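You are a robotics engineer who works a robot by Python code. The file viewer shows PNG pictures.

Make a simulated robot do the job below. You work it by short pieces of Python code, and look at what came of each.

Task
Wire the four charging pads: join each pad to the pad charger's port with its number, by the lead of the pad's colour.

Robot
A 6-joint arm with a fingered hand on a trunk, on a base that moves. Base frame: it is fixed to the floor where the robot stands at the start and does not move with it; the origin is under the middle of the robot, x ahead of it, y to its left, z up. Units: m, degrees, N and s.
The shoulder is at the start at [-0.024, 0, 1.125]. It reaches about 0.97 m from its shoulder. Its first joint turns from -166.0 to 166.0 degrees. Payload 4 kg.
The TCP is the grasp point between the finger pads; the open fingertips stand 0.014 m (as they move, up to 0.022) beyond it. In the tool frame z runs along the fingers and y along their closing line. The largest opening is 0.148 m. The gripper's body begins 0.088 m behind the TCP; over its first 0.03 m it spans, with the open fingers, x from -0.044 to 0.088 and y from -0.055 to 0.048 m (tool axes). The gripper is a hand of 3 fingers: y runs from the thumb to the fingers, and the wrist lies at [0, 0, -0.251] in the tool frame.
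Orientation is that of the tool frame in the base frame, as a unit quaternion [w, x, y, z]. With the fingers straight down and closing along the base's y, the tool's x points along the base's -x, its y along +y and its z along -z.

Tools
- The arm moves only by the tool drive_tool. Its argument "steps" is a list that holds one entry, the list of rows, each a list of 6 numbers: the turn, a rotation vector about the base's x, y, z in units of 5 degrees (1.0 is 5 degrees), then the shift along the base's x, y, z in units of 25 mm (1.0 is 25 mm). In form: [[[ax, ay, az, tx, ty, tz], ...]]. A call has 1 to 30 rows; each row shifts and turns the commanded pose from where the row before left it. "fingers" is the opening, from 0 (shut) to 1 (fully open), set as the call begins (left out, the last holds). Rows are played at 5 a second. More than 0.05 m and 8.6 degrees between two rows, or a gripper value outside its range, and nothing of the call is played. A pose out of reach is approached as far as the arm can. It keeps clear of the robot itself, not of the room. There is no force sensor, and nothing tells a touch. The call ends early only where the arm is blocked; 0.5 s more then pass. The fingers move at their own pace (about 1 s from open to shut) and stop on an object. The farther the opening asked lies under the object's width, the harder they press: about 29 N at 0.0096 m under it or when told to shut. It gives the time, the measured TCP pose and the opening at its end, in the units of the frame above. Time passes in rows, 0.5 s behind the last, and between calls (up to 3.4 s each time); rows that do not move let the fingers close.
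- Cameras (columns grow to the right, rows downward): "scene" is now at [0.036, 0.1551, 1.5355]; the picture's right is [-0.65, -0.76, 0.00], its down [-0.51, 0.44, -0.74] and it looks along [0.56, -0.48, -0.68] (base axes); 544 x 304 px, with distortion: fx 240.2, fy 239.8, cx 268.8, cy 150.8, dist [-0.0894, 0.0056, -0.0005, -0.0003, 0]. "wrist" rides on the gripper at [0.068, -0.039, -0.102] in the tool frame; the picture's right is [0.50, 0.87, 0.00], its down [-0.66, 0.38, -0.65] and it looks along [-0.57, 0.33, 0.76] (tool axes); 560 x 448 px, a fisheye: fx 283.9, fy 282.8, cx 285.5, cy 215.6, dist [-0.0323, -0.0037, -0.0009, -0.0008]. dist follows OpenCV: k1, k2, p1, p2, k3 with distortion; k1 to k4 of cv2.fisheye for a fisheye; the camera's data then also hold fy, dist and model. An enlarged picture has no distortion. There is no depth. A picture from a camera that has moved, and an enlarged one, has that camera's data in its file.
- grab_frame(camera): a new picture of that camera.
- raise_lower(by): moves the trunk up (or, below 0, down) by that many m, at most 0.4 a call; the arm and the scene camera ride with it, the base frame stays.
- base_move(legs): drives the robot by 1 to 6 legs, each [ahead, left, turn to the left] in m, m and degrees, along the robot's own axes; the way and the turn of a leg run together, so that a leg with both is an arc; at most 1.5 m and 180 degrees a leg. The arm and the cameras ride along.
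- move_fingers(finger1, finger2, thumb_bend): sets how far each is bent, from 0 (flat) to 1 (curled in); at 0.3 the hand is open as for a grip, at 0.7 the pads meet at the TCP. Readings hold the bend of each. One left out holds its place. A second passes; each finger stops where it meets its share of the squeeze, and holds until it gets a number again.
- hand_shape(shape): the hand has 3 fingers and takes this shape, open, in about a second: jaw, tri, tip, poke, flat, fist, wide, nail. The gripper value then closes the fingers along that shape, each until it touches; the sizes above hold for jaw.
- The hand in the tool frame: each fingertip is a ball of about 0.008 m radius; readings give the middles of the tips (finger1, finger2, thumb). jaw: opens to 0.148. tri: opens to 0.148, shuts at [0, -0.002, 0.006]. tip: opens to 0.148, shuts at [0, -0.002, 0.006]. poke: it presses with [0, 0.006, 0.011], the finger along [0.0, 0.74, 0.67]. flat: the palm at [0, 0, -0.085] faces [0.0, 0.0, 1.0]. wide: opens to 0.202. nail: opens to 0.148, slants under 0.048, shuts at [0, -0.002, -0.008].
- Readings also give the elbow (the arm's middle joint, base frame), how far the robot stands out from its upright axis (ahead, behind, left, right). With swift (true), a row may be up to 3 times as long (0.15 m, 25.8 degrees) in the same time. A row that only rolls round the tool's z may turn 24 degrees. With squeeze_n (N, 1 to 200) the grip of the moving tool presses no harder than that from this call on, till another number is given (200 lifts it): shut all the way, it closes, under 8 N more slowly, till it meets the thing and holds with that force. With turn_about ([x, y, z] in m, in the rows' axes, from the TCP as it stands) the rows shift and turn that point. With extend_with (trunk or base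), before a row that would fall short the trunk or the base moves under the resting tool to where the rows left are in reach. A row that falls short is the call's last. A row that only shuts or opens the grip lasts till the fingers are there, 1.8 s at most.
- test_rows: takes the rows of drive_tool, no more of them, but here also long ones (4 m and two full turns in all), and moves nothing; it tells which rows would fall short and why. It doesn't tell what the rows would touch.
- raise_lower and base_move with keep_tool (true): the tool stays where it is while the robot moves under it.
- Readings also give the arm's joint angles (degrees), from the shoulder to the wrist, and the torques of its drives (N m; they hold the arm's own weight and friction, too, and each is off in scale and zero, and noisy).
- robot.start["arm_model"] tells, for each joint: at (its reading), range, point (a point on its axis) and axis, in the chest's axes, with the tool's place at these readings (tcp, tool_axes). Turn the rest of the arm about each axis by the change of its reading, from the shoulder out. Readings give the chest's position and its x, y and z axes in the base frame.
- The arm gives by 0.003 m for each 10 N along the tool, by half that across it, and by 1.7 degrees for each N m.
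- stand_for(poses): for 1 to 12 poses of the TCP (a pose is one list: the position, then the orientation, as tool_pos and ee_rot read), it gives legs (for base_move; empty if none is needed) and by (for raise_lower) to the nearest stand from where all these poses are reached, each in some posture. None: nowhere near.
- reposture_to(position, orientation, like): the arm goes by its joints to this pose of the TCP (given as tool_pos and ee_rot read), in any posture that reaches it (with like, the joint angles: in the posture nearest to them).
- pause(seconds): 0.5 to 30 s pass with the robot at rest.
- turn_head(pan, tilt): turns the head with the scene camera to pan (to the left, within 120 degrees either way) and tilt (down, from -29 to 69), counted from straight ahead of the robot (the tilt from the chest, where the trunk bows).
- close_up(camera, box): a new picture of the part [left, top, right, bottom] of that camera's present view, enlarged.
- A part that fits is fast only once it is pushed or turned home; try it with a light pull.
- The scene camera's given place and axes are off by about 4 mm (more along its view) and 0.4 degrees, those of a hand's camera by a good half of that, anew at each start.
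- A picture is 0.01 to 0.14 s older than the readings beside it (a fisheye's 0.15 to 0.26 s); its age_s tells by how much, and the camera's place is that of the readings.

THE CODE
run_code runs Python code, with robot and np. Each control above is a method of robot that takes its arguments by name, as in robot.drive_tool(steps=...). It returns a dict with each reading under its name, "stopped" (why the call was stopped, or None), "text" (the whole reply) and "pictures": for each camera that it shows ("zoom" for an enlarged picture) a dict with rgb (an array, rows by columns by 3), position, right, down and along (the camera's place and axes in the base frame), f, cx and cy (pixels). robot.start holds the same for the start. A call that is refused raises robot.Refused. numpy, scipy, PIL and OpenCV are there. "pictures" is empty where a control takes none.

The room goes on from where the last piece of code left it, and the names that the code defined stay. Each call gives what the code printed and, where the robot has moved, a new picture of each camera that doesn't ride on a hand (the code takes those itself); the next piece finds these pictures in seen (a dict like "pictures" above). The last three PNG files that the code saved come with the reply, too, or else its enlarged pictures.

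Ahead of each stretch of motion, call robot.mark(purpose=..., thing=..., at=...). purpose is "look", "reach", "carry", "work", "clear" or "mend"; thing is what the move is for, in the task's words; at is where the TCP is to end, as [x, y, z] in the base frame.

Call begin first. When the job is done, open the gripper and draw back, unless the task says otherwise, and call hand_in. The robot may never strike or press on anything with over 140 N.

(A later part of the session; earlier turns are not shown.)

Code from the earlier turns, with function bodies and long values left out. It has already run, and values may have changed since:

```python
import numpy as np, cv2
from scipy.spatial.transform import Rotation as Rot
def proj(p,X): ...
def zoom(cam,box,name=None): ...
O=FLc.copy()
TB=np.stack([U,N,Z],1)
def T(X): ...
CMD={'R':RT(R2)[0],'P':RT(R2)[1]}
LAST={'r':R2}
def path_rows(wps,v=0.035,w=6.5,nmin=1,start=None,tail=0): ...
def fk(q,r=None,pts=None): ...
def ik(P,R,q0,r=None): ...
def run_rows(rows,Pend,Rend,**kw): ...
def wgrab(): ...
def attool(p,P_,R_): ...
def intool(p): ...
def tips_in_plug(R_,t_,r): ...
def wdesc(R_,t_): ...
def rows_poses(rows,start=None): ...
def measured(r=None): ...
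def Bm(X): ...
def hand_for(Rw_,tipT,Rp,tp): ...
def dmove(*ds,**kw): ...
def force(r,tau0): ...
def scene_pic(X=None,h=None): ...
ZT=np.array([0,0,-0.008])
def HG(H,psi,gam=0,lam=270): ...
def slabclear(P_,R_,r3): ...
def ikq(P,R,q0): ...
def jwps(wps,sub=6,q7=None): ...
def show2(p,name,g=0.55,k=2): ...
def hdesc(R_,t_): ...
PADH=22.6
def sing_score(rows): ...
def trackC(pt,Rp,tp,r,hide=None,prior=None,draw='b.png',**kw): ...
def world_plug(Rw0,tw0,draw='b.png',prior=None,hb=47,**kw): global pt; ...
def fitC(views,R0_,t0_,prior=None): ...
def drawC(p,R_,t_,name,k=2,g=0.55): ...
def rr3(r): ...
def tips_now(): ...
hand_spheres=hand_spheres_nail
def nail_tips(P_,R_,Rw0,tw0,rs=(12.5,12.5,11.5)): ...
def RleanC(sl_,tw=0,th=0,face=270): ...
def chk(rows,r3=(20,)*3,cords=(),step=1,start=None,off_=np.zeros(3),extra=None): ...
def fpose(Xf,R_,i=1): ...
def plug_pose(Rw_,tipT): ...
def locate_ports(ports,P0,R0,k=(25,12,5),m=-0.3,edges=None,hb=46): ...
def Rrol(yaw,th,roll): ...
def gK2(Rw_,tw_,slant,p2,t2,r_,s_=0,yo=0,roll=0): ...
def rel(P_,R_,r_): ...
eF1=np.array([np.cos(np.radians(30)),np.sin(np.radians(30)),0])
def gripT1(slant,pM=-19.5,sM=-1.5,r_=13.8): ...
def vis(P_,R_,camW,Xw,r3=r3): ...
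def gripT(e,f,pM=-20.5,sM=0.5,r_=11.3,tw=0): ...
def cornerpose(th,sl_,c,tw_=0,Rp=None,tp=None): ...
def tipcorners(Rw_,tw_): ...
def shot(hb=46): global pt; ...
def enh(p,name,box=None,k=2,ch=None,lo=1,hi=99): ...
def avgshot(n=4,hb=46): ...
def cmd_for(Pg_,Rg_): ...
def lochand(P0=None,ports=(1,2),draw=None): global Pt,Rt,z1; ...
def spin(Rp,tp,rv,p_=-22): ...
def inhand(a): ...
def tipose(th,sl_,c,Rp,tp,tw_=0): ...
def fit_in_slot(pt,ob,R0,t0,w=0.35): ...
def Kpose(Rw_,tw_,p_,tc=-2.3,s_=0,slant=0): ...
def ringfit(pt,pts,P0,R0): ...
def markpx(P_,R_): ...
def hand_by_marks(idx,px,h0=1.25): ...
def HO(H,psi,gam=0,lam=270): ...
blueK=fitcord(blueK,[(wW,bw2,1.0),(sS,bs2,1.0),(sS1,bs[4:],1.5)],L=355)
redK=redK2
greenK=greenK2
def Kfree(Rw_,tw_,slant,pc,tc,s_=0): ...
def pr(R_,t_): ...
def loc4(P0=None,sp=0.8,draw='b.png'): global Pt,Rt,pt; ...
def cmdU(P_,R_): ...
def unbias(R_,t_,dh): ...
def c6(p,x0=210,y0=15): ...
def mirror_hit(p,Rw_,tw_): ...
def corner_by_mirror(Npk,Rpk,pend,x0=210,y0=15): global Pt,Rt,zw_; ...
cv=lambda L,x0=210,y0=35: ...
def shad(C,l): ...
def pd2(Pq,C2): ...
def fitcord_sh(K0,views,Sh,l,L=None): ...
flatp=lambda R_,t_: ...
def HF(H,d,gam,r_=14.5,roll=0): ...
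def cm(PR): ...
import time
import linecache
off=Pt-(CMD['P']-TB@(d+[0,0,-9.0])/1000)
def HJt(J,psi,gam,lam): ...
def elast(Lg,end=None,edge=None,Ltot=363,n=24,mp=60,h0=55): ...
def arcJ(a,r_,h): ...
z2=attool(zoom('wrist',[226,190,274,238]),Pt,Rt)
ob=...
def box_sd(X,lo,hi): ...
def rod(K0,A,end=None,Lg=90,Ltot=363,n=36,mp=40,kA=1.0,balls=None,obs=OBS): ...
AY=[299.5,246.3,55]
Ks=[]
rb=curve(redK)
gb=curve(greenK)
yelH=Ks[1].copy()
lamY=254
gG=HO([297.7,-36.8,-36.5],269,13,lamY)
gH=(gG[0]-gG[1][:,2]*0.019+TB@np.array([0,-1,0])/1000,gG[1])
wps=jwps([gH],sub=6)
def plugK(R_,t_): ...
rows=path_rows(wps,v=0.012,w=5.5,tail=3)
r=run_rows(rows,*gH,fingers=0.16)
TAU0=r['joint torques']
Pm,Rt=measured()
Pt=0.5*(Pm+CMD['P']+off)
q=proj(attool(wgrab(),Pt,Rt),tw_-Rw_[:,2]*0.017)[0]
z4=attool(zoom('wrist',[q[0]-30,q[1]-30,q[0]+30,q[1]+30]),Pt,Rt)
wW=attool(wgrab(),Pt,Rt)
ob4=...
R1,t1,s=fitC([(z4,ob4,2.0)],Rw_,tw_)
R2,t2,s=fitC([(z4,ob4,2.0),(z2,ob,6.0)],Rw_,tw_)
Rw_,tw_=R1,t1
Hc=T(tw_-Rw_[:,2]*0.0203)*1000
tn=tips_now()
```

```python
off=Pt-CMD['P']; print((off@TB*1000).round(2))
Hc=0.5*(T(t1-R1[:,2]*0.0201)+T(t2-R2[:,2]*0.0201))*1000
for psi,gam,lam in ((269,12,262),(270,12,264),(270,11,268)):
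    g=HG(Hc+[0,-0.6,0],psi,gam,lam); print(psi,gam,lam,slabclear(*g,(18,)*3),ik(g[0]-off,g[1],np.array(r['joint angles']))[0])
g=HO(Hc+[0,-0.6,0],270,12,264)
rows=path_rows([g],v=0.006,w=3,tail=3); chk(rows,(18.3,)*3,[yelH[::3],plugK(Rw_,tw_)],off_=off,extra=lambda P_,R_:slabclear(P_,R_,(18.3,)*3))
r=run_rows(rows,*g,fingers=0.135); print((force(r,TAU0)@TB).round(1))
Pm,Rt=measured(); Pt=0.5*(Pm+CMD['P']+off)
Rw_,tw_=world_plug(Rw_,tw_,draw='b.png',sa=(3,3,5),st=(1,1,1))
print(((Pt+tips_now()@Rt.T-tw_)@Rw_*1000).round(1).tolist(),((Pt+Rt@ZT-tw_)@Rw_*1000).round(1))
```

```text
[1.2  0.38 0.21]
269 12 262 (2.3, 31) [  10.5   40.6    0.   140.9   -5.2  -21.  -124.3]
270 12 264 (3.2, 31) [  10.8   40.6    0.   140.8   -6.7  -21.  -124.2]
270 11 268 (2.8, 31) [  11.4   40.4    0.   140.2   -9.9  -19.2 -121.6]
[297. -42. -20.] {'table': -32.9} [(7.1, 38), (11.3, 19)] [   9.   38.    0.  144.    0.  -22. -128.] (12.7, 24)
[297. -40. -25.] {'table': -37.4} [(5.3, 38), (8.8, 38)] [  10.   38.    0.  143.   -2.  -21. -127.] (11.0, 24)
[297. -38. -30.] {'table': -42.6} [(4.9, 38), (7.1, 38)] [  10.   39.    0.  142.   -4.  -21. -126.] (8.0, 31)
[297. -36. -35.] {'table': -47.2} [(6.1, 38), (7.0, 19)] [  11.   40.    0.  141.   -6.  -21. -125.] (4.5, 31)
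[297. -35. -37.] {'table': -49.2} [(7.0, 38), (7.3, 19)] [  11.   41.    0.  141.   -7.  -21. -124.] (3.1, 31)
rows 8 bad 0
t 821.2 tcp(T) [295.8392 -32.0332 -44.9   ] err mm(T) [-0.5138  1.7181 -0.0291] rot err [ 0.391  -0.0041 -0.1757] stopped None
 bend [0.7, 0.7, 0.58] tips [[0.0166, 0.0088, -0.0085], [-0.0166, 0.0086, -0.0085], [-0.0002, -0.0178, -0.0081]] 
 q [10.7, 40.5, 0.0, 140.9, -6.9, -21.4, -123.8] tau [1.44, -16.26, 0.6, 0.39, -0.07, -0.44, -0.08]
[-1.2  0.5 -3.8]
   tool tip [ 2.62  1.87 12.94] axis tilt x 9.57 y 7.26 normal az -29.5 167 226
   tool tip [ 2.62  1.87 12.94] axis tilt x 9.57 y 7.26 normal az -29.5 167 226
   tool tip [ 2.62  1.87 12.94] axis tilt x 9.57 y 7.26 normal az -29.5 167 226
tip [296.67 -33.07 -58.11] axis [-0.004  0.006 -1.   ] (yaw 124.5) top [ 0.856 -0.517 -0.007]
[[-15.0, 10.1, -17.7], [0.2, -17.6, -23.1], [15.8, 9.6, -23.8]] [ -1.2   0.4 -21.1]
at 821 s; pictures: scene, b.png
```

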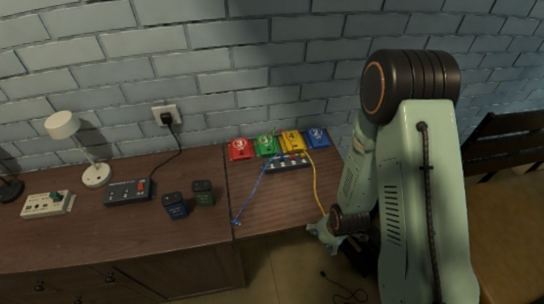

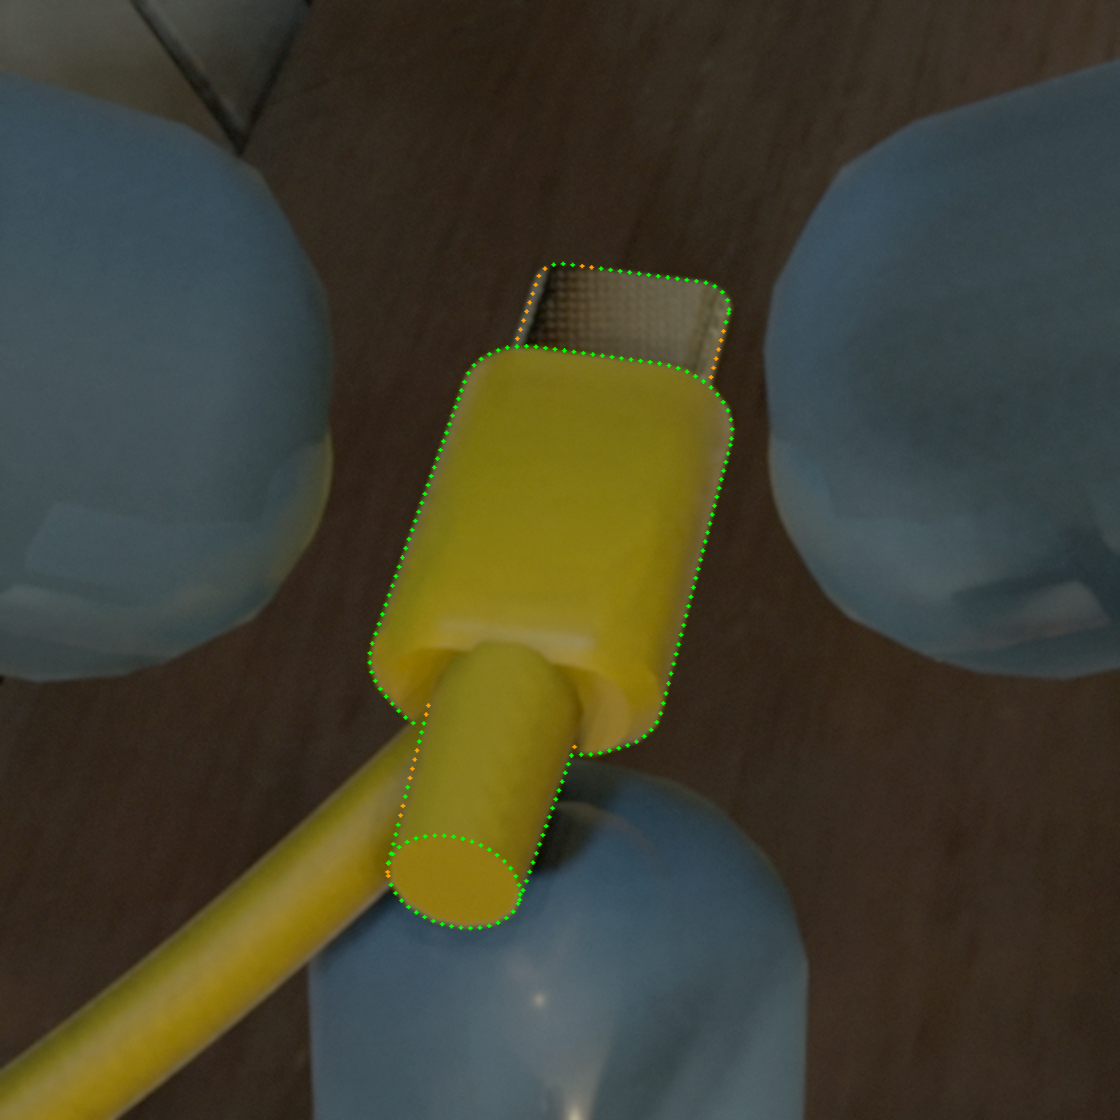

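```python
r=dmove([0.2,0.3,-0.9],tail=3,fingers=0.02,squeeze_n=6)
Rp_,tp_=Rt.T@Rw_,Rt.T@(tw_-Pt)+np.array([0,0,-0.001])
q=proj(intool(wgrab()),np.array([0,0,-0.004]))[0]; pt=intool(zoom('wrist',[q[0]-46,q[1]-46,q[0]+46,q[1]+46]))
L=trackC(pt,Rp_,tp_,r,None,None,'b.png',sa=(8,8,20),st=(1.5,1.5,1.5),n=5000,keep=8); print(tips_in_plug(L[0][0],L[0][1],r).round(1).tolist(),rr3(r))
show2(pt,'a.png',0.5,2)
```

```text
t 823.0 tcp(T) [297.3668 -32.9255 -45.1   ] err mm(T) [0.8139 0.5258 0.6709] rot err [ 0.391  -0.0041 -0.1757] stopped None
 bend [0.73, 0.73, 0.62] tips [[0.0096, 0.0048, -0.0079], [-0.0103, 0.005, -0.0086], [0.0, -0.0101, -0.0094]] 
 q [10.7, 40.7, 0.0, 140.9, -6.8, -21.5, -123.9] tau [1.9, -16.36, 0.36, -0.06, 0.01, -0.46, -0.08]
   tool tip [-3.21  2.8  11.49] axis tilt x -0.91 y 1.03 normal az -21.5 91 118
   tool tip [-3.19  2.8  11.46] axis tilt x -0.90 y 1.04 normal az -22.1 91 119
   tool tip [-3.22  2.81 11.51] axis tilt x -0.89 y 1.04 normal az -21.4 90 119
[[-6.8, 10.8, -19.5], [0.3, -7.8, -19.9], [10.6, 7.3, -21.2]] [10.7 11.4 10.1]
at 823 s; pictures: scene, b.png, a.png
```

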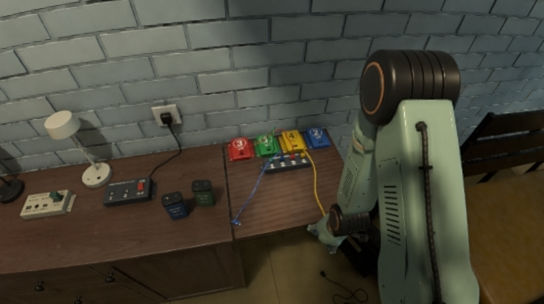

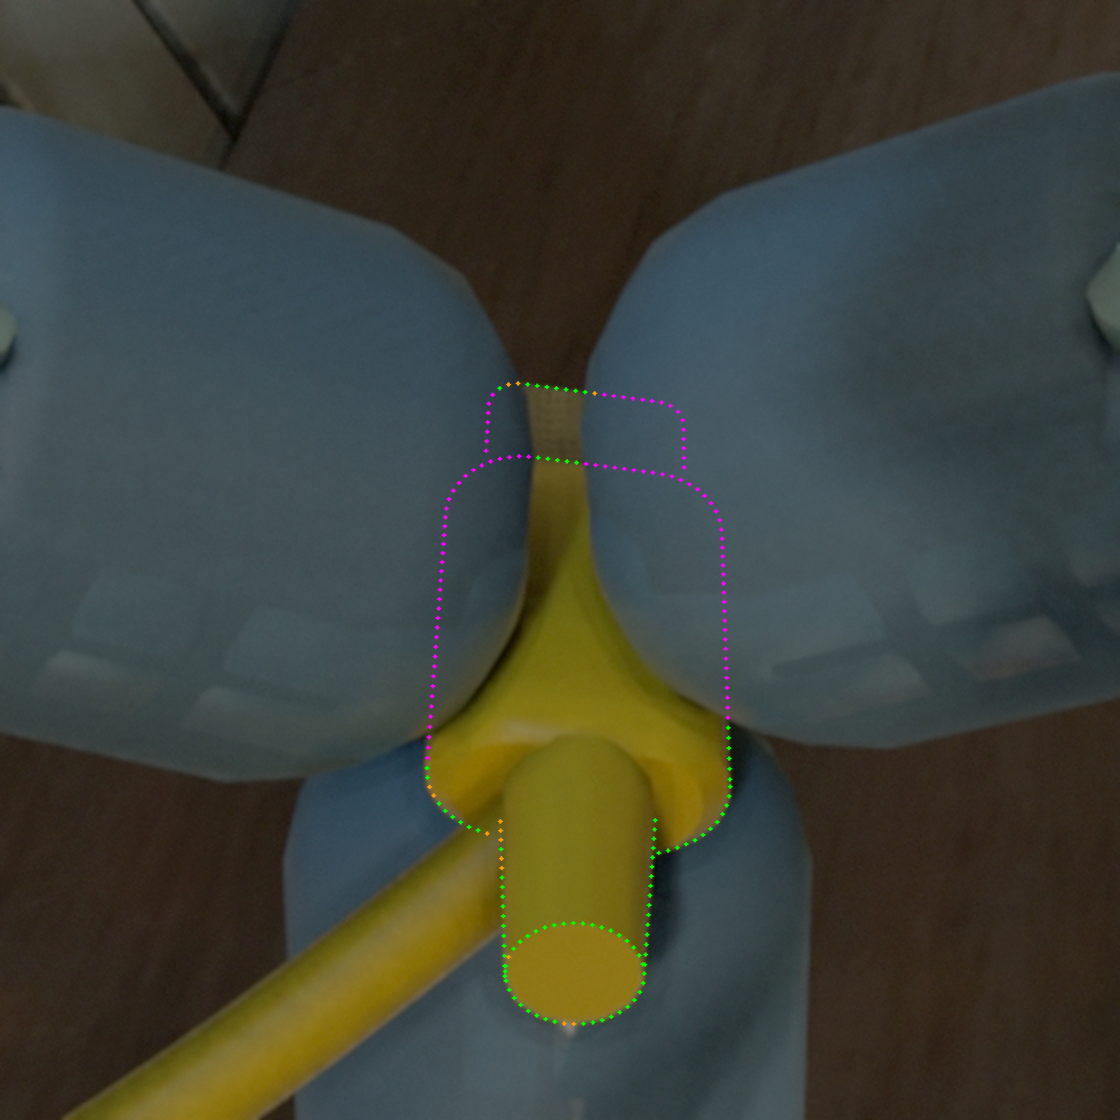

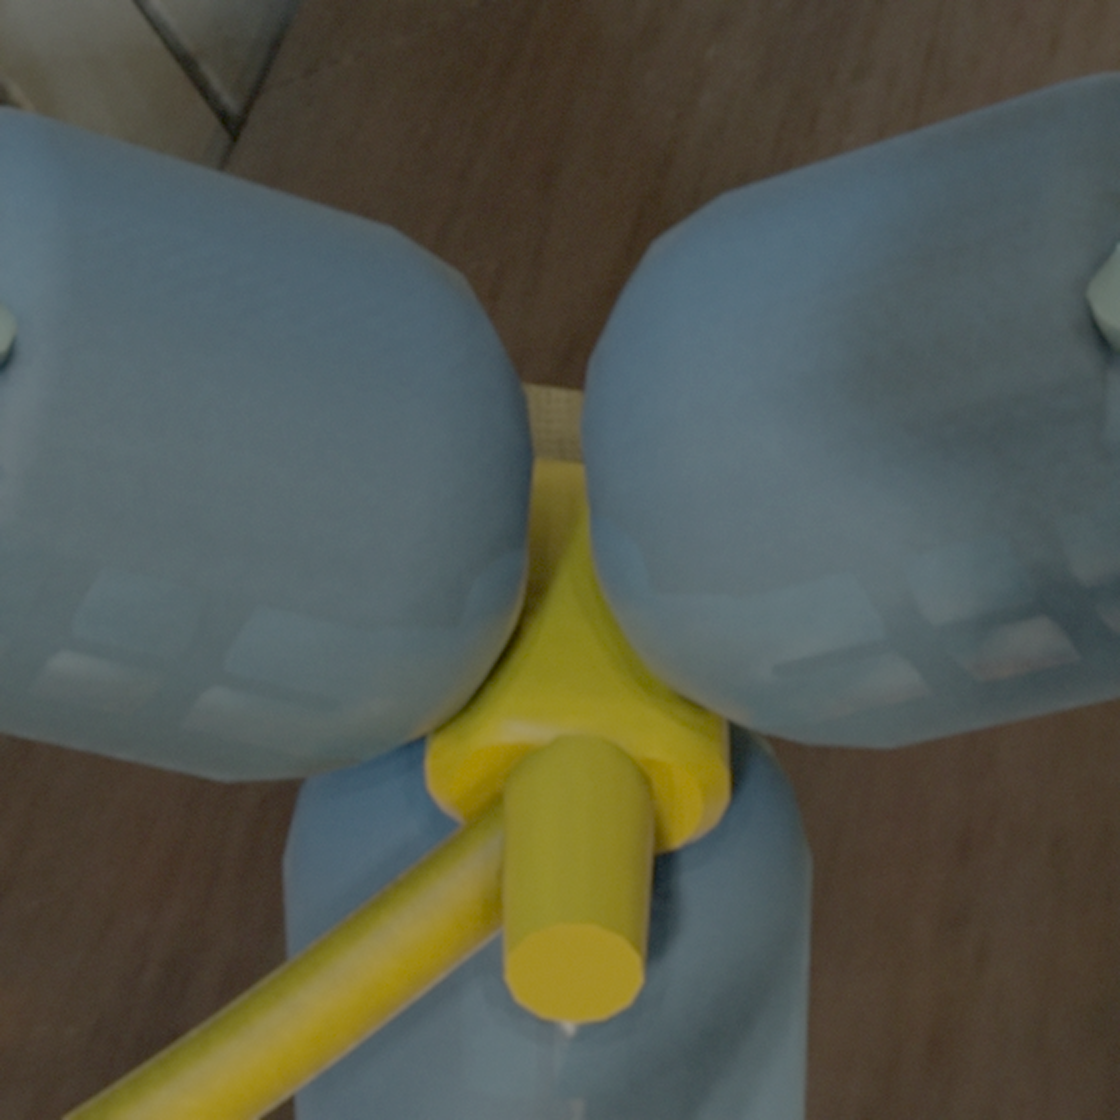

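```python
RpC,tpC=L[0][0],L[0][1]; jT=tpC-RpC[:,2]*0.0245
def hballs(P_,R_,r3=(11,11,11)):
    X,rad=hand_spheres(r3); return np.c_[((P_-O)*1000+X@R_.T)@TB,rad]
def simcord(poses,K0,A,Lg=88,r3=(11,11,11),extra=None,step=1,show_=True):
    X=K0; out=[]
    for P_,R_ in poses:
        J=T(P_+R_@jT)*1000; b=hballs(P_,R_,r3); b=b[np.linalg.norm(b[:,:3]-J,axis=1)>b[:,3]+4.5]
        if extra is not None: b=np.vstack([b,extra])
        w_=np.linspace(0,1,len(X))[:,None]**2; X,e=rod(X+w_*(J-X[-1]),A,J,Lg,355,balls=b); out.append(X)
        d=X[-3]-X[-1]; dt=R_.T@TB@d; k=np.argmax(np.linalg.norm(np.cross(X-X[0],(X[-1]-X[0])/np.linalg.norm(X[-1]-X[0])),axis=1))
        c=np.linalg.norm(X[:-2,None]-b[None,:,:3],axis=2)-b[:,3]-2
        if show_: print(J.round(0),'bulge',X[k].round(0),'end az(tool)',round(np.degrees(np.arctan2(dt[1],dt[0]))%360),'el',round(np.degrees(np.arctan2(-dt[2],np.hypot(*dt[:2])))),'clear',c.min().round(1),int(c.min(0).argmin()),'E',round(e,1))
    return out
g6=hand_for(RleanC(0,0,0,face=270),np.array([295,318.5,PADH+4.5]),RpC,tpC); print(T(g6[0]+g6[1]@ZT)*1000,(g6[1]@eF1)@TB,(g6[1][:,2]@TB).round(3))
W=[HO([301,-30,5],268,6,262),HO([306,10,75],262,0),HO([285,105,165],245,0),HO([268,200,195],226,0),HO([295,295,165],219,0),HO([318,318,95],218.5,0)]
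rows=path_rows(W,v=0.03,w=7); print(len(rows),sing_score(rows))
ps=[(P_+off,R_) for P_,R_ in rows_poses(rows)]+[HG([312,318,60],218.5),g6]
sims=simcord(ps,yelH,AY)
```

```text
[296.2134 314.9025  46.683 ] [-0.7827 -0.6224  0.0047] [ 0.011 -0.021 -1.   ]
20 (2.28, 107.6, 140.7)
[295. -33. -21.] bulge [335. 153.  92.] end az(tool) 236 el 21 clear 6.0 37 E 3.1
[297. -28.   4.] bulge [356. 154.  68.] end az(tool) 240 el -9 clear 2.2 37 E 3.4
[299. -17.  30.] bulge [364. 115.  21.] end az(tool) 239 el -32 clear 2.3 36 E 3.8
[301.  -3.  55.] bulge [365. 110.  13.] end az(tool) 243 el -46 clear 2.6 36 E 4.2
[301.  14.  79.] bulge [371. 113.  19.] end az(tool) 249 el -52 clear 2.7 36 E 4.7
[298.  33. 100.] bulge [378. 125.  28.] end az(tool) 259 el -58 clear 2.8 36 E 5.1
[294.  54. 120.] bulge [379. 127.  35.] end az(tool) 273 el -62 clear 3.1 36 E 5.6
[289.  75. 139.] bulge [378. 127.  43.] end az(tool) 290 el -63 clear 3.4 36 E 6.1
[285.  96. 159.] bulge [375. 125.  54.] end az(tool) 305 el -62 clear 3.7 36 E 6.6
[280. 120. 173.] bulge [370. 124.  63.] end az(tool) 318 el -58 clear 4.0 36 E 7.0
[276. 147. 182.] bulge [369. 132.  70.] end az(tool) 325 el -54 clear 4.3 36 E 7.4
[271. 175. 191.] bulge [359. 129.  80.] end az(tool) 331 el -48 clear 3.4 0 E 7.9
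[269. 202. 196.] bulge [348. 128.  91.] end az(tool) 334 el -43 clear 2.5 0 E 8.2
[274. 229. 192.] bulge [348. 136.  91.] end az(tool) 338 el -39 clear 1.7 0 E 8.5
[281. 255. 184.] bulge [198. 185.  81.] end az(tool) 73 el -39 clear 5.7 0 E 8.4
[289. 282. 175.] bulge [187. 274.  66.] end az(tool) 115 el -47 clear 7.4 19 E 8.1
[297. 300. 158.] bulge [198. 292.  49.] end az(tool) 120 el -57 clear 8.8 19 E 7.5
[306. 310. 134.] bulge [204. 287.  32.] end az(tool) 111 el -65 clear 10.5 0 E 6.9
[313. 318. 111.] bulge [210. 288.  18.] end az(tool) 94 el -67 clear 8.8 0 E 6.3
[317. 321. 100.] bulge [209. 288.  16.] end az(tool) 92 el -60 clear 8.7 0 E 6.1
[311. 321.  65.] bulge [197. 278.  20.] end az(tool) 101 el -37 clear 7.0 19 E 5.8
[295. 318.  52.] bulge [190. 265.  40.] end az(tool) 112 el -32 clear 3.6 19 E 6.0
at 823 s; pictures: none, as the robot has not moved
```

```python
cb=np.c_[np.vstack([rb[::2],gb[::2]]),np.full(len(rb[::2])+len(gb[::2]),3.0)]
W=[HO([301,-30,5],268,6,262),HO([310,10,70],262,0),HO([318,105,140],250,0),HO([322,200,170],232,0),HO([324,280,150],221,0),HO([320,318,95],218.5,0)]
rows=path_rows(W,v=0.03,w=7); print(len(rows),sing_score(rows))
ps=[(P_+off,R_) for P_,R_ in rows_poses(rows)]+[HG([312,318,60],218.5),g6]
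sims=simcord(ps,yelH,AY,extra=cb); print(sims[-1][::3].round(0).tolist())
```

```text
18 (2.05, 101.8, 140.7)
[295. -33. -21.] bulge [336. 153.  92.] end az(tool) 236 el 21 clear 5.9 37 E 3.1
[297. -28.   4.] bulge [357. 154.  68.] end az(tool) 240 el -10 clear 2.2 37 E 3.4
[300. -16.  31.] bulge [365. 116.  21.] end az(tool) 239 el -32 clear 2.3 36 E 3.8
[304.  -0.  55.] bulge [368. 112.  13.] end az(tool) 243 el -46 clear 2.6 36 E 4.2
[307.  18.  78.] bulge [377. 118.  18.] end az(tool) 249 el -52 clear 2.7 36 E 4.7
[309.  41.  96.] bulge [387. 135.  26.] end az(tool) 258 el -57 clear 2.8 36 E 5.1
[311.  65. 114.] bulge [393. 143.  31.] end az(tool) 270 el -61 clear 3.0 36 E 5.6
[313.  88. 131.] bulge [397. 151.  37.] end az(tool) 284 el -63 clear 3.2 36 E 6.1
[315. 114. 145.] bulge [404. 168.  45.] end az(tool) 296 el -62 clear 3.3 36 E 6.5
[317. 141. 156.] bulge [407. 180.  49.] end az(tool) 303 el -60 clear 3.3 36 E 6.9
[318. 169. 164.] bulge [409. 194.  54.] end az(tool) 306 el -57 clear 2.9 36 E 7.4
[320. 198. 171.] bulge [412. 223.  58.] end az(tool) 304 el -55 clear 2.4 36 E 7.8
[321. 226. 169.] bulge [392. 297.  56.] end az(tool) 271 el -57 clear 2.2 36 E 8.1
[322. 255. 162.] bulge [290. 349.  51.] end az(tool) 206 el -56 clear 8.9 36 E 8.0
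[322. 281. 151.] bulge [233. 325.  43.] end az(tool) 162 el -61 clear -0.1 114 E 7.5
[321. 300. 131.] bulge [225. 318.  26.] end az(tool) 142 el -66 clear -0.4 116 E 6.9
[320. 315. 110.] bulge [215. 326.  26.] end az(tool) 129 el -60 clear -0.2 116 E 6.4
[319. 321. 100.] bulge [217. 335.  24.] end az(tool) 128 el -56 clear -0.6 114 E 6.2
[311. 321.  65.] bulge [180. 271.  46.] end az(tool) 74 el -35 clear 1.5 122 E 5.5
[295. 318.  52.] bulge [173. 248.  52.] end az(tool) 66 el -25 clear 3.3 121 E 5.3
[[300.0, 246.0, 55.0], [291.0, 242.0, 82.0], [269.0, 233.0, 100.0], [241.0, 225.0, 104.0], [213.0, 222.0, 96.0], [189.0, 227.0, 80.0], [175.0, 242.0, 59.0], [175.0, 263.0, 39.0], [190.0, 285.0, 27.0], [214.0, 302.0, 24.0], [241.0, 312.0, 29.0], [268.0, 317.0, 39.0], [295.0, 319.0, 51.0]]
at 823 s; pictures: none, as the robot has not moved
```

```python
def simcord(poses,K0,A,Lg=88,r3=(11.5,11.5,11.5),extra=None,sub=2,show_=True,jT_=np.array([0,0,-0.0125])):
    X=K0; out=[]; pp=None
    for P1,R1_ in poses:
      for f_ in (np.arange(1,sub+1)/sub if pp else [1]):
        if pp: P_=pp[0]+(P1-pp[0])*f_; R_=Rot.from_rotvec(Rot.from_matrix(R1_@pp[1].T).as_rotvec()*f_).as_matrix()@pp[1]
        else: P_,R_=P1,R1_
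        J=T(P_+R_@jT_)*1000; b=hballs(P_,R_,r3); nb=len(b)
        if extra is not None: b=np.vstack([b,extra])
        w_=np.clip(np.linspace(0,1.3,len(X)),0,1)[:,None]**2; X,e=rod(X+w_*(J-X[-1]),A,J,Lg,355,balls=b)
      pp=(P1,R1_); out.append(X)
      d=X[-3]-X[-1]; dt=R_.T@TB@d; k=np.argmax(np.linalg.norm(np.cross(X-X[0],(X[-1]-X[0])/np.linalg.norm(X[-1]-X[0])),axis=1))
      c=np.linalg.norm(X[:-3,None]-b[None,:,:3],axis=2)-b[:,3]-2
      if show_: print(J.round(0),'bulge',X[k].round(0),'end az(tool)',round(np.degrees(np.arctan2(dt[1],dt[0]))%360),'el',round(np.degrees(np.arctan2(-dt[2],np.hypot(*dt[:2])))),'clear',c.min().round(1),int(c.min(0).argmin()),'E',round(e,1))
    return out
W=[HO([301,-30,5],268,6,262),HO([305,10,60],255,0),HO([296,105,115],225,0),HO([284,200,150],205,0),HO([290,280,145],205,0),HO([318,318,95],218.5,0)]
rows=path_rows(W,v=0.03,w=7); print(len(rows),sing_score(rows))
ps=[(P_+off,R_) for P_,R_ in rows_poses(rows)]+[HG([312,318,60],218.5),g6]
t0_=time.time(); sims=simcord(ps,yelH,AY,extra=cb); print(sims[-1][::3].round(0).tolist(),time.time()-t0_)
```

```text
18 (1.73, 98.1, 140.7)
[298. -34. -22.] bulge [338. 152.  87.] end az(tool) 241 el 20 clear 3.2 43 E 3.1
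[300. -29.   4.] bulge [354. 163.  75.] end az(tool) 231 el -9 clear 8.5 40 E 3.4
[302. -16.  29.] bulge [367. 126.  27.] end az(tool) 229 el -32 clear 10.8 38 E 3.8
[304.   2.  53.] bulge [368. 115.  11.] end az(tool) 231 el -47 clear 11.4 38 E 4.2
[304.  22.  71.] bulge [374. 121.  12.] end az(tool) 235 el -54 clear 11.7 38 E 4.6
[302.  44.  84.] bulge [382. 138.  18.] end az(tool) 239 el -58 clear 11.9 38 E 5.0
[300.  66.  97.] bulge [386. 145.  21.] end az(tool) 246 el -62 clear 12.2 38 E 5.3
[298.  88. 109.] bulge [387. 151.  24.] end az(tool) 254 el -65 clear 12.4 38 E 5.7
[295. 111. 121.] bulge [391. 166.  30.] end az(tool) 265 el -67 clear 12.5 38 E 6.1
[292. 138. 132.] bulge [389. 171.  32.] end az(tool) 279 el -67 clear 12.6 38 E 6.5
[288. 166. 142.] bulge [384. 173.  35.] end az(tool) 293 el -65 clear 12.8 38 E 6.9
[286. 194. 151.] bulge [381. 178.  41.] end az(tool) 308 el -62 clear 13.2 38 E 7.4
[286. 222. 153.] bulge [381. 191.  46.] end az(tool) 323 el -62 clear 14.5 38 E 7.7
[288. 252. 151.] bulge [295. 155.  52.] end az(tool) 48 el -73 clear 1.9 121 E 7.8
[293. 278. 144.] bulge [250. 165.  66.] end az(tool) 42 el -67 clear 8.7 122 E 7.6
[303. 297. 127.] bulge [196. 260.  42.] end az(tool) 97 el -64 clear 13.0 119 E 6.9
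[313. 311. 108.] bulge [208. 287.  18.] end az(tool) 95 el -66 clear 4.6 119 E 6.3
[318. 318. 100.] bulge [208. 288.  16.] end az(tool) 94 el -59 clear 4.6 119 E 6.1
[312. 318.  64.] bulge [206. 285.  13.] end az(tool) 104 el -35 clear 7.4 118 E 5.9
[296. 315.  51.] bulge [189. 265.  40.] end az(tool) 110 el -31 clear 9.7 19 E 6.1
[[300.0, 246.0, 55.0], [290.0, 245.0, 83.0], [266.0, 242.0, 99.0], [237.0, 241.0, 101.0], [211.0, 244.0, 88.0], [194.0, 252.0, 66.0], [189.0, 265.0, 40.0], [198.0, 281.0, 17.0], [215.0, 300.0, 3.0], [234.0, 322.0, 3.0], [256.0, 335.0, 17.0], [278.0, 330.0, 36.0], [297.0, 315.0, 52.0]] 17.936136484146118
at 823 s; pictures: none, as the robot has not moved
```

```python
s_=''.join(linecache.cache[rod.__code__.co_filename][2]); a=s_.index('def rod('); b_=s_.index('zs=scene_pic')
code_=s_[a:b_].replace('obs=OBS):','obs=OBS,halves=None):').replace("        gD+=np.cumsum(","        if halves is not None:\n            p=np.maximum(0,halves@D[-1]); e+=1e6*np.sum(p**2); gD[-1]+=2e6*p@halves\n        gD+=np.cumsum(").replace('e+=30*np.sum(p**2); gs-=60*','e+=150*np.sum(p**2); gs-=300*')
exec(code_)
def groove(R_,az=210):
    e=np.array([np.cos(np.radians(az)),np.sin(np.radians(az)),0]); l=np.array([-e[1],e[0],0]); up=np.array([0,0,-1.])
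    Hs=np.array([up+0.05*e,0.75*up+l+0.1*e,0.75*up-l+0.1*e,e+0.2*up]); Hs/=np.linalg.norm(Hs,axis=1)[:,None]; return Hs@R_.T@TB
def simcord(poses,K0,A,Lg=88,r3=(11.5,11.5,11.5),extra=None,sub=2,show_=True,jT_=np.array([0,0,-0.0125]),az=210):
    X=K0; out=[]; pp=None
    for P1,R1_ in poses:
      for f_ in (np.arange(1,sub+1)/sub if pp else [1]):
        if pp: P_=pp[0]+(P1-pp[0])*f_; R_=Rot.from_rotvec(Rot.from_matrix(R1_@pp[1].T).as_rotvec()*f_).as_matrix()@pp[1]
        else: P_,R_=P1,R1_
        J=T(P_+R_@jT_)*1000; b=hballs(P_,R_,r3); b=b[np.linalg.norm(b[:,:3]-J,axis=1)>b[:,3]+7]
        if extra is not None: b=np.vstack([b,extra])
        w_=np.clip(np.linspace(0,1.3,len(X)),0,1)[:,None]**2; X,e=rod(X+w_*(J-X[-1]),A,J,Lg,355,balls=b,halves=groove(R_,az))
      pp=(P1,R1_); out.append(X)
      d=X[-2]-X[-1]; dt=R_.T@TB@d; k=np.argmax(np.linalg.norm(np.cross(X-X[0],(X[-1]-X[0])/np.linalg.norm(X[-1]-X[0])),axis=1))
      c=np.linalg.norm(X[:-3,None]-b[None,:,:3],axis=2)-b[:,3]-2; kap=np.degrees(np.arccos(np.clip((X[-2]-X[-1])@(X[-3]-X[-2])/(355/36)**2,-1,1)))
      if show_: print(J.round(0),'bulge',X[k].round(0),'end az',round(np.degrees(np.arctan2(dt[1],dt[0]))%360),'el',round(np.degrees(np.arctan2(-dt[2],np.hypot(*dt[:2])))),'kink',round(kap),'clear',c.min().round(1),int(c.min(0).argmin()),'E',round(e,1))
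    return out
t0_=time.time(); sims=simcord(ps,yelH,AY,extra=cb); print(sims[-1][::3].round(0).tolist(),time.time()-t0_)
```

```text
[298. -34. -22.] bulge [335. 153.  92.] end az 234 el 23 kink 1 clear 6.5 40 E 3.1
[300. -29.   4.] bulge [350. 171.  82.] end az 214 el -3 kink 5 clear 12.6 36 E 3.5
[302. -16.  29.] bulge [371. 169.  73.] end az 214 el -3 kink 6 clear 12.4 36 E 4.1
[304.   2.  53.] bulge [387. 168.  65.] end az 214 el -3 kink 7 clear 12.3 36 E 4.6
[304.  22.  71.] bulge [397. 173.  65.] end az 214 el -3 kink 7 clear 12.2 36 E 5.1
[302.  44.  84.] bulge [405. 187.  70.] end az 214 el -3 kink 8 clear 12.2 36 E 5.5
[300.  66.  97.] bulge [410. 200.  75.] end az 214 el -3 kink 8 clear 12.1 36 E 5.9
[298.  88. 109.] bulge [414. 204.  78.] end az 214 el -3 kink 8 clear 12.1 36 E 6.4
[295. 111. 121.] bulge [417. 218.  84.] end az 214 el -3 kink 8 clear 12.1 36 E 6.8
[292. 138. 132.] bulge [418. 235.  90.] end az 214 el -3 kink 8 clear 12.1 36 E 7.3
[288. 166. 142.] bulge [416. 255.  96.] end az 214 el -3 kink 7 clear 12.2 36 E 7.8
[286. 194. 151.] bulge [410. 279. 103.] end az 214 el -3 kink 6 clear 12.5 36 E 8.2
[286. 222. 153.] bulge [391. 320. 100.] end az 214 el -3 kink 4 clear 13.3 36 E 8.5
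[288. 252. 151.] bulge [340. 361.  86.] end az 207 el -3 kink 4 clear 13.9 18 E 8.6
[293. 278. 144.] bulge [319. 373.  68.] end az 206 el -3 kink 7 clear 13.1 18 E 8.3
[303. 297. 127.] bulge [302. 379.  47.] end az 206 el -3 kink 8 clear 12.9 18 E 7.9
[313. 311. 108.] bulge [291. 382.  33.] end az 206 el -3 kink 9 clear 12.6 18 E 7.5
[318. 318. 100.] bulge [287. 384.  28.] end az 206 el -3 kink 10 clear 12.5 18 E 7.3
[312. 318.  64.] bulge [252. 374.  31.] end az 206 el -3 kink 10 clear -0.0 11 E 6.9
[296. 315.  51.] bulge [222. 322.  71.] end az 206 el -3 kink 13 clear -0.2 13 E 6.9
[[300.0, 246.0, 55.0], [288.0, 251.0, 81.0], [265.0, 265.0, 93.0], [243.0, 283.0, 92.0], [227.0, 306.0, 81.0], [221.0, 330.0, 65.0], [224.0, 354.0, 48.0], [238.0, 374.0, 34.0], [263.0, 387.0, 25.0], [292.0, 383.0, 25.0], [312.0, 365.0, 34.0], [313.0, 338.0, 46.0], [296.0, 315.0, 51.0]] 26.03259015083313
at 823 s; pictures: none, as the robot has not moved
```

```python
def trial(W,show_=False,**kw):
    rows=path_rows(W,v=0.035,w=8)
    ps=[(P_+off,R_) for P_,R_ in rows_poses(rows)]+[HG([312,318,60],218.5),g6]
    sims=simcord(ps,yelH,AY,extra=cb,show_=show_,sub=1,**kw); print(len(rows),sims[-1][::4].round(0).astype(int).tolist()); return sims
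for uu,ps_,hh in ((262,200,150),(262,175,150),(240,200,190),(280,165,150)):
    W=[HO([301,-30,5],268,6,262),HO([300,10,60],255,0),HO([0.5*(uu+295),105,115],0.5*(ps_+250),0),HO([uu,200,hh],ps_+5,0),HO([uu+12,285,hh-5],ps_,0),HO([312,318,95],0.3*ps_+0.7*218.5,0)]
    print(uu,ps_,hh,end=' '); trial(W)
```

```text
262 200 150 16 [[300, 246, 55], [317, 244, 89], [354, 244, 100], [392, 250, 91], [419, 269, 69], [424, 298, 45], [403, 327, 31], [367, 340, 33], [330, 334, 44], [296, 315, 51]]
262 175 150 21 [[300, 246, 55], [288, 262, 87], [268, 294, 97], [251, 329, 90], [244, 364, 75], [255, 394, 53], [287, 405, 35], [318, 382, 33], [320, 345, 43], [296, 315, 51]]
240 200 190 18 [[300, 246, 55], [317, 244, 89], [354, 244, 100], [392, 250, 91], [419, 269, 69], [424, 298, 45], [403, 327, 31], [367, 340, 33], [330, 334, 44], [296, 315, 51]]
280 165 150 23 [[300, 246, 55], [288, 262, 87], [268, 294, 97], [251, 329, 90], [244, 364, 75], [255, 394, 53], [287, 405, 35], [318, 382, 33], [320, 345, 43], [296, 315, 51]]
at 823 s; pictures: none, as the robot has not moved
```

```python
def trial(W,show_=False,sub=2,**kw):
    rows=path_rows(W,v=0.035,w=8)
    ps=[(P_+off,R_) for P_,R_ in rows_poses(rows)]+[HG([312,318,60],218.5),g6]
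    sims=simcord(ps,yelH,AY,extra=cb,show_=show_,sub=sub,**kw); print(len(rows),sims[-1][::4].round(0).astype(int).tolist()); return sims
W=[HO([301,-30,5],268,6,262),HO([298,10,60],252,0),HO([272,105,125],220,0),HO([255,205,175],196,0),HO([272,295,165],195,0),HO([314,320,98],208,0)]
sims=trial(W,True)
trial(W,Lg=75); trial(W,Lg=105);
```

```text
[299. -34. -20.] bulge [334. 162.  96.] end az 232 el 21 kink 1 clear 7.1 40 E 3.1
[300. -27.   7.] bulge [352. 173.  82.] end az 214 el -3 kink 5 clear 12.6 36 E 3.6
[300. -13.  33.] bulge [374. 163.  67.] end az 214 el -3 kink 6 clear 12.4 36 E 4.1
[298.   5.  56.] bulge [387. 168.  67.] end az 214 el -3 kink 7 clear 12.3 36 E 4.7
[294.  26.  75.] bulge [396. 171.  67.] end az 214 el -3 kink 7 clear 12.2 36 E 5.2
[288.  48.  91.] bulge [402. 182.  73.] end az 214 el -3 kink 8 clear 12.1 36 E 5.7
[281.  71. 106.] bulge [406. 191.  80.] end az 214 el -3 kink 8 clear 12.0 36 E 6.2
[275.  93. 121.] bulge [408. 190.  86.] end az 214 el -3 kink 8 clear 11.9 36 E 6.7
[270. 119. 136.] bulge [410. 200.  96.] end az 214 el -3 kink 8 clear 11.8 36 E 7.2
[265. 148. 151.] bulge [411. 213. 108.] end az 214 el -3 kink 8 clear 11.7 36 E 7.8
[260. 177. 165.] bulge [412. 217. 142.] end az 227 el 14 kink 6 clear 7.2 40 E 8.3
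[258. 207. 175.] bulge [411. 221. 157.] end az 233 el 21 kink 4 clear 5.3 40 E 8.7
[261. 238. 176.] bulge [413. 226. 164.] end az 238 el 27 kink 2 clear 4.8 40 E 8.9
[267. 270. 172.] bulge [415. 281. 123.] end az 205 el -1 kink 4 clear 12.8 18 E 8.6
[277. 294. 160.] bulge [416. 295. 106.] end az 206 el -3 kink 5 clear 13.3 18 E 8.1
[293. 307. 137.] bulge [423. 290.  82.] end az 207 el -3 kink 6 clear 13.8 18 E 7.5
[307. 316. 113.] bulge [429. 274.  67.] end az 213 el -3 kink 6 clear 13.7 36 E 7.0
[314. 320. 103.] bulge [431. 273.  62.] end az 213 el -3 kink 7 clear 13.4 36 E 6.7
[312. 318.  64.] bulge [432. 279.  52.] end az 214 el -3 kink 7 clear 12.8 36 E 6.0
[296. 315.  51.] bulge [425. 290.  51.] end az 214 el -3 kink 6 clear 13.1 36 E 5.6
18 [[300, 246, 55], [317, 244, 89], [354, 244, 100], [392, 250, 91], [419, 269, 69], [424, 298, 45], [403, 327, 31], [367, 340, 33], [330, 334, 44], [296, 315, 51]]
18 [[300, 246, 55], [277, 262, 78], [251, 287, 64], [236, 314, 40], [235, 346, 17], [251, 378, 3], [285, 394, 7], [315, 381, 27], [318, 347, 45], [296, 315, 51]]
18 [[300, 246, 55], [311, 247, 92], [341, 252, 117], [377, 265, 126], [407, 288, 117], [418, 317, 94], [402, 340, 67], [367, 346, 51], [330, 335, 48], [296, 315, 50]]
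at 823 s; pictures: none, as the robot has not moved
```

```python
W=[HO([301,-30,5],268,6,262),HO([298,10,55],250,0),HO([276,105,105],215,0),HO([266,205,128],190,0),HO([280,285,120],187,0),HO([314,318,85],203,0)]
sims=trial(W,True,Lg=75)
trial(W,Lg=88); trial(W,Lg=105);
rows=path_rows(W,v=0.03,w=7); chk(rows,(11.5,)*3,[redK,greenK,blueK],off_=off,extra=lambda P_,R_:slabclear(P_,R_,(11.5,)*3))
```

```text
[299. -34. -19.] bulge [355. 152.  58.] end az 234 el 23 kink 2 clear 6.1 40 E 2.6
[300. -27.   7.] bulge [363. 156.  42.] end az 214 el -3 kink 5 clear 12.7 36 E 2.8
[300. -13.  31.] bulge [368. 142.  16.] end az 214 el -3 kink 8 clear 12.8 36 E 3.2
[298.   5.  51.] bulge [375. 151.  15.] end az 214 el -3 kink 10 clear 12.9 36 E 3.6
[295.  24.  67.] bulge [384. 160.  20.] end az 214 el -3 kink 10 clear 12.9 36 E 4.0
[290.  46.  78.] bulge [389. 170.  23.] end az 214 el -3 kink 11 clear 12.8 36 E 4.3
[285.  67.  90.] bulge [393. 179.  26.] end az 214 el -3 kink 11 clear 12.8 36 E 4.6
[280.  89. 101.] bulge [396. 186.  30.] end az 214 el -3 kink 12 clear 12.7 36 E 5.0
[275. 114. 111.] bulge [397. 196.  33.] end az 214 el -3 kink 12 clear 12.6 36 E 5.3
[272. 144. 119.] bulge [393. 202.  33.] end az 214 el -3 kink 12 clear 12.5 36 E 5.6
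[269. 176. 126.] bulge [389. 218.  34.] end az 214 el -3 kink 13 clear 12.5 36 E 6.0
[268. 208. 130.] bulge [369. 298.  59.] end az 214 el -3 kink 13 clear 12.7 36 E 6.3
[272. 242. 129.] bulge [320. 331.  46.] end az 213 el -3 kink 12 clear 13.4 36 E 6.4
[280. 274. 124.] bulge [299. 344.  24.] end az 207 el -3 kink 11 clear 13.0 18 E 6.3
[293. 297. 112.] bulge [306. 363.  25.] end az 206 el -3 kink 10 clear 12.7 18 E 5.9
[307. 311.  96.] bulge [307. 382.  24.] end az 206 el -3 kink 10 clear 7.7 4 E 5.6
[314. 318.  89.] bulge [306. 389.  22.] end az 206 el -3 kink 11 clear 6.7 4 E 5.5
[312. 318.  64.] bulge [259. 380.  27.] end az 206 el -3 kink 10 clear 0.3 8 E 5.0
[296. 315.  51.] bulge [235. 346.  17.] end az 205 el -1 kink 9 clear -0.1 8 E 5.0
17 [[300, 246, 55], [277, 262, 78], [251, 287, 64], [236, 314, 40], [235, 346, 17], [251, 378, 3], [285, 394, 7], [315, 381, 27], [318, 347, 45], [296, 315, 51]]
17 [[300, 246, 55], [281, 255, 87], [250, 276, 94], [227, 306, 81], [220, 338, 60], [232, 368, 38], [263, 387, 25], [301, 379, 28], [315, 347, 42], [296, 315, 51]]
17 [[300, 246, 55], [311, 247, 92], [341, 252, 117], [377, 265, 126], [407, 288, 117], [418, 317, 94], [402, 340, 67], [367, 346, 51], [330, 335, 48], [296, 315, 50]]
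[298. -33. -26.] {'table': -37.0} [(251.8, 31), (258.7, 37), (200.8, 31)] [  11.   38.    0.  140.   -8.  -16. -123.] (7.7, 24)
[300. -29.  -3.] {'table': -12.9} [(240.3, 31), (243.7, 37), (194.7, 31)] [  11.   34.    0.  139.  -15.   -7. -114.] (4.8, 24)
[300. -19.  19.] {'table': 9.2} [(223.4, 31), (224.3, 37), (186.4, 31)] [  10.   30.    0.  136.   31.    3. -154.] (14.7, 19)
[299.  -5.  36.] {'table': 27.3} [(203.6, 31), (203.2, 36), (177.5, 31)] [  10.   28.    0.  132.    6.   10. -123.] (28.0, 19)
[297.  10.  52.] {'table': 43.5} [(184.6, 31), (183.4, 35), (163.6, 31)] [   9.   27.    0.  129.    4.   17. -113.] (43.6, 0)
[294.  27.  64.] {'table': 55.4} [(165.1, 31), (163.6, 31), (145.4, 31)] [   8.   26.    0.  125.    3.   21. -105.] (55.4, 0)
[290.  45.  74.] {'table': 64.9} [(146.0, 31), (144.2, 31), (127.4, 31)] [  8.  26.   0. 122.   2.  24. -97.] (64.9, 0)
[286.  63.  83.] {'table': 74.5} [(128.4, 31), (126.6, 31), (110.9, 31)] [  7.  26.   0. 119.   2.  27. -89.] (74.5, 0)
[281.  82.  93.] {'table': 84.0} [(112.8, 31), (111.1, 31), (96.4, 31)] [  6.  27.   0. 115.   2.  31. -81.] (84.0, 0)
[277. 101. 102.] {'table': 93.2} [(98.4, 31), (97.8, 31), (84.0, 31)] [  5.  28.   0. 111.   1.  34. -73.] (93.2, 0)
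[274. 124. 109.] {'table': 100.7} [(82.7, 31), (86.7, 31), (73.2, 31)] [  4.  29.   0. 106.   1.  37. -66.] (100.7, 0)
[271. 151. 115.] {'table': 106.9} [(65.6, 24), (81.0, 31), (66.4, 24)] [  4.  31.   0. 100.   1.  41. -58.] (106.9, 0)
[269. 177. 122.] {'table': 113.0} [(48.8, 24), (51.6, 12), (48.7, 5)] [  4.  34.   0.  94.   1.  45. -51.] (113.0, 0)
[268. 204. 126.] {'table': 117.2} [(37.1, 24), (27.9, 12), (28.9, 5)] [  3.  37.   0.  87.   1.  49. -45.] (117.2, 0)
[271. 232. 125.] {'table': 116.7} [(27.4, 19), (24.9, 12), (22.8, 5)] [  3.  40.   0.  80.   1.  52. -43.] (116.7, 0)
[276. 260. 122.] {'table': 113.9} [(15.4, 0), (25.1, 16), (32.4, 5)] [  4.  45.   0.  71.   1.  56. -42.] (113.9, 0)
[283. 284. 116.] {'table': 107.5} [(9.5, 5), (26.2, 12), (47.1, 5)] [  4.  49.   0.  63.   1.  60. -44.] (107.5, 0)
[296. 300. 104.] {'table': 95.1} [(6.1, 5), (37.6, 12), (57.9, 12)] [  5.  54.   0.  56.   1.  62. -50.] (95.1, 0)
[308. 312.  91.] {'table': 82.2} [(13.8, 9), (53.0, 12), (63.6, 12)] [  6.  58.   0.  50.   1.  64. -57.] (82.2, 0)
[314. 318.  85.] {'table': 76.4} [(13.7, 12), (60.4, 15), (67.4, 12)] [  6.  60.   0.  47.   1.  66. -60.] (76.4, 0)
rows 20 bad 0
at 823 s; pictures: none, as the robot has not moved
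```

```python
t0_=time.time()
for uu,ps_,hh in ((245,200,215),(265,190,215),(235,180,180),(255,170,185)):
    W=[HO([301,-30,5],268,6,262),HO([298,10,60],252,0),HO([0.5*(uu+290),105,0.5*hh+40],0.5*(ps_+248),0),HO([uu,205,hh],ps_+3,0),HO([uu+17,295,hh-10],ps_,0),HO([308,322,100],0.6*ps_+0.4*218.5,0)]
    print(uu,ps_,hh,end=' '); sm=trial(W,Lg=75); print('   ',[X[18].round(0).astype(int).tolist() for X in sm[-10:-1]],round(time.time()-t0_))
```

```text
245 200 215 19 [[300, 246, 55], [320, 242, 86], [358, 238, 90], [394, 242, 74], [419, 261, 51], [423, 294, 31], [402, 326, 24], [366, 340, 31], [330, 334, 44], [296, 315, 51]]
    [[406, 234, 159], [391, 312, 155], [389, 330, 130], [393, 333, 106], [401, 321, 76], [407, 303, 49], [411, 289, 31], [413, 276, 25], [426, 268, 35]] 29
265 190 215 19 [[300, 246, 55], [320, 242, 86], [358, 238, 90], [394, 242, 74], [419, 261, 51], [423, 294, 31], [402, 326, 24], [366, 340, 31], [330, 334, 44], [296, 315, 51]]
    [[415, 220, 136], [419, 262, 147], [417, 286, 132], [414, 303, 110], [414, 301, 80], [413, 290, 51], [413, 281, 32], [413, 272, 26], [426, 268, 35]] 56
235 180 180 19 [[300, 246, 55], [277, 262, 78], [251, 287, 64], [236, 314, 40], [235, 346, 17], [251, 378, 3], [285, 394, 7], [315, 381, 27], [318, 347, 45], [296, 315, 51]]
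    [[383, 170, 84], [382, 174, 100], [397, 213, 119], [300, 355, 71], [290, 353, 45], [291, 352, 25], [287, 366, 26], [286, 372, 27], [259, 380, 27]] 85
255 170 185 20 [[300, 246, 55], [277, 262, 78], [251, 287, 64], [236, 314, 40], [235, 346, 17], [251, 378, 3], [285, 394, 7], [315, 381, 27], [318, 347, 45], [296, 315, 51]]
    [[397, 177, 87], [397, 181, 101], [407, 213, 111], [379, 330, 96], [330, 355, 58], [310, 352, 28], [297, 365, 26], [291, 372, 27], [259, 380, 27]] 115
at 823 s; pictures: none, as the robot has not moved
```

```python
def q5zero(H,psi,gam,qg):
    f=lambda lam:ik(*HO(H,psi,gam,lam),qg)[0][4]
    ls=np.arange(240,275,0.5); v=[abs(ikq(*HO(H,psi,gam,l),qg)[4]) for l in ls]; return ls[int(np.argmin(v))]
qn=np.array(LAST['r']['joint angles'])
l1=q5zero([299,-33,-8],267,10,qn); print(l1)
W1=HO([299,-33,-8],267,10,l1); qa=ikq(*W1,qn); print(qa.round(1))
W2=HO([298,15,70],250,1,257); qb=ikq(*W2,np.r_[qa[:4],0,20,-110]); print(qb.round(1))
mid=[fk(qa+(qb-qa)*s,None)[:2] for s in (0.2,0.4,0.6,0.8)]
W=[W1]+mid+[W2,HO([272,105,152],222,0),HO([252,205,220],200,0),HO([268,295,208],198,0)]
for v_ in (0.028,0.03,0.032,0.034,0.036):
    rows=path_rows(W,v=v_,w=7,tail=3); print(v_,len(rows),sing_score(rows))
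rows=path_rows(W,v=0.032,w=7,tail=3); chk(rows,(11.5,)*3,[redK,greenK,blueK],off_=off,extra=lambda P_,R_:slabclear(P_,R_,(11.5,)*3))
```

```text
253.0
[   9.6   34.6    0.   141.     0.1  -13.  -126.7]
[   9.3   24.2    0.   128.2    3.5   19.1 -112.7]
0.028 21 (0.01, 32.7, 140.9)
0.03 20 (1.23, 2.8, 140.9)
0.032 20 (0.95, 3.0, 140.9)
0.034 19 (2.42, 3.1, 140.9)
0.036 19 (2.2, 3.1, 140.9)
[298. -34. -26.] {'table': -36.5} [(252.2, 31), (259.3, 37), (200.6, 31)] [  10.   38.    0.  141.   -5.  -18. -125.] (8.1, 24)
[300. -26.  -3.] {'table': -13.6} [(236.2, 31), (241.0, 37), (192.1, 31)] [  10.   34.    0.  139.   -1.  -10. -124.] (1.0, 24)
[301. -10.  21.] {'table': 10.7} [(213.4, 31), (216.1, 36), (181.7, 31)] [   9.   30.    0.  136.    2.    1. -121.] (12.8, 19)
[300.   4.  46.] {'table': 37.2} [(193.7, 31), (193.1, 31), (171.8, 31)] [   9.   27.    0.  132.    3.   11. -116.] (37.9, 0)
[297.  20.  71.] {'table': 62.2} [(176.9, 31), (170.5, 31), (153.2, 31)] [   9.   24.    0.  128.    3.   19. -110.] (62.2, 0)
[291.  39.  92.] {'table': 83.2} [(159.1, 31), (146.7, 31), (133.2, 31)] [   8.   23.    0.  124.    2.   25. -102.] (83.2, 0)
[285.  60. 111.] {'table': 102.4} [(142.9, 31), (124.0, 31), (115.0, 31)] [  7.  22.   0. 120.   2.  30. -94.] (102.4, 0)
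[279.  81. 130.] {'table': 121.7} [(131.2, 31), (104.5, 31), (102.1, 31)] [  6.  22.   0. 115.   1.  35. -86.] (121.7, 0)
[273. 103. 149.] {'table': 140.5} [(122.7, 24), (88.8, 31), (95.6, 31)] [  5.  22.   0. 110.   1.  40. -78.] (140.5, 0)
[268. 126. 167.] {'table': 158.0} [(113.6, 24), (77.1, 31), (88.6, 24)] [  4.  23.   0. 104.   1.  45. -72.] (158.0, 0)
[263. 151. 183.] {'table': 174.6} [(108.9, 24), (70.0, 31), (86.6, 24)] [  3.  25.   0.  98.   0.  49. -65.] (174.6, 0)
[258. 175. 200.] {'table': 191.3} [(110.3, 24), (64.5, 5), (91.8, 19)] [  2.  26.   0.  92.   0.  54. -59.] (191.3, 0)
[255. 201. 213.] {'table': 204.8} [(113.9, 24), (47.4, 5), (93.5, 0)] [  2.  29.   0.  85.   0.  58. -54.] (204.8, 0)
[256. 228. 217.] {'table': 208.1} [(109.0, 19), (36.8, 5), (94.8, 5)] [  2.  33.   0.  77.   0.  62. -52.] (208.1, 0)
[261. 258. 213.] {'table': 204.4} [(101.1, 19), (33.0, 5), (96.6, 5)] [  2.  38.   0.  68.   0.  66. -52.] (204.4, 0)
[266. 283. 210.] {'table': 201.0} [(96.5, 0), (35.2, 5), (103.7, 5)] [  3.  43.   0.  59.   0.  70. -51.] (201.0, 0)
[268. 295. 208.] {'table': 199.4} [(95.2, 0), (38.3, 5), (108.5, 5)] [  3.  46.   0.  55.   0.  72. -51.] (199.4, 0)
rows 20 bad 0
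at 823 s; pictures: none, as the robot has not moved
```

```python
l1=q5zero([297,-40,-4],268,9,qn); W1=HO([297,-40,-4],268,9,l1); qa=ikq(*W1,qn)
mid=[fk(qa+(qb-qa)*s,None)[:2] for s in (0.2,0.4,0.6,0.8)]
W=[W1]+mid+[W2,HO([272,105,152],222,0),HO([252,200,218],201,0)]
res=[]
for v_ in np.arange(0.026,0.036,0.001):
    rows=path_rows(W,v=v_,w=7,tail=3); sc=sing_score(rows); res.append((sc[0]-0.1*sc[1],v_,sc))
v_=max(res)[1]; print(max(res)); rows=path_rows(W,v=v_,w=7,tail=3)
cl=[slabclear(P_+off,R_,(11.5,)*3)[0] for P_,R_ in rows_poses(rows)[:4]]; print(cl); assert min(cl)>3
robot.mark(purpose='carry',thing="small plug of the yellow lead to pad 4's port",at=[float(x) for x in g6[0]])
r=run_rows(rows,*W[-1],fingers=0.02,squeeze_n=8); TAU0=r['joint torques']
Pm,Rt=measured(); Pt=0.5*(Pm+CMD['P']+off)
q=proj(intool(wgrab()),np.array([0,0,-0.004]))[0]; pt=intool(zoom('wrist',[q[0]-46,q[1]-46,q[0]+46,q[1]+46]))
L=trackC(pt,RpC,tpC,r,None,None,'b.png',sa=(8,8,20),st=(1.5,1.5,1.5),n=5000,keep=8); print(tips_in_plug(L[0][0],L[0][1],r).round(1).tolist(),rr3(r))
wW=attool(wgrab(),Pt,Rt); show2(wW,'a.png',0.6,2)
zs=scene_pic(Bm([320,220,120])[0],55); show2(zs,'c.png',0.6,2)
```

```text
(1.4000000000000001, np.float64(0.029), (1.6, 2.0, 141.2))
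[10.3, 7.7, 13.1, 28.9]
t 826.7 tcp(T) [250.3195 200.3105 211.5   ] err mm(T) [-0.485   0.6932  1.7078] rot err [-0.0219 -0.1125 -0.2056] stopped None
 bend [0.73, 0.73, 0.62] tips [[0.0087, 0.0052, -0.0079], [-0.0106, 0.005, -0.0079], [-0.0001, -0.009, -0.0094]] 
 q [1.5, 28.8, 0.0, 84.4, 0.1, 59.3, -52.7] tau [1.59, -20.81, 0.29, -6.08, 0.03, -0.28, -0.11]
   tool tip [-3.35  0.72 11.6 ] axis tilt x -1.46 y -6.93 normal az -17.4 85 118
   tool tip [-3.35  0.72 11.59] axis tilt x -1.47 y -6.92 normal az -17.7 82 119
   tool tip [-3.33  0.69 11.53] axis tilt x -1.53 y -6.91 normal az -18.7 82 120
[[-5.4, 10.4, -20.2], [0.5, -8.0, -19.7], [10.8, 6.3, -19.7]] [10.1 11.7  9. ]
at 827 s; pictures: scene, b.png, a.png, c.png
```

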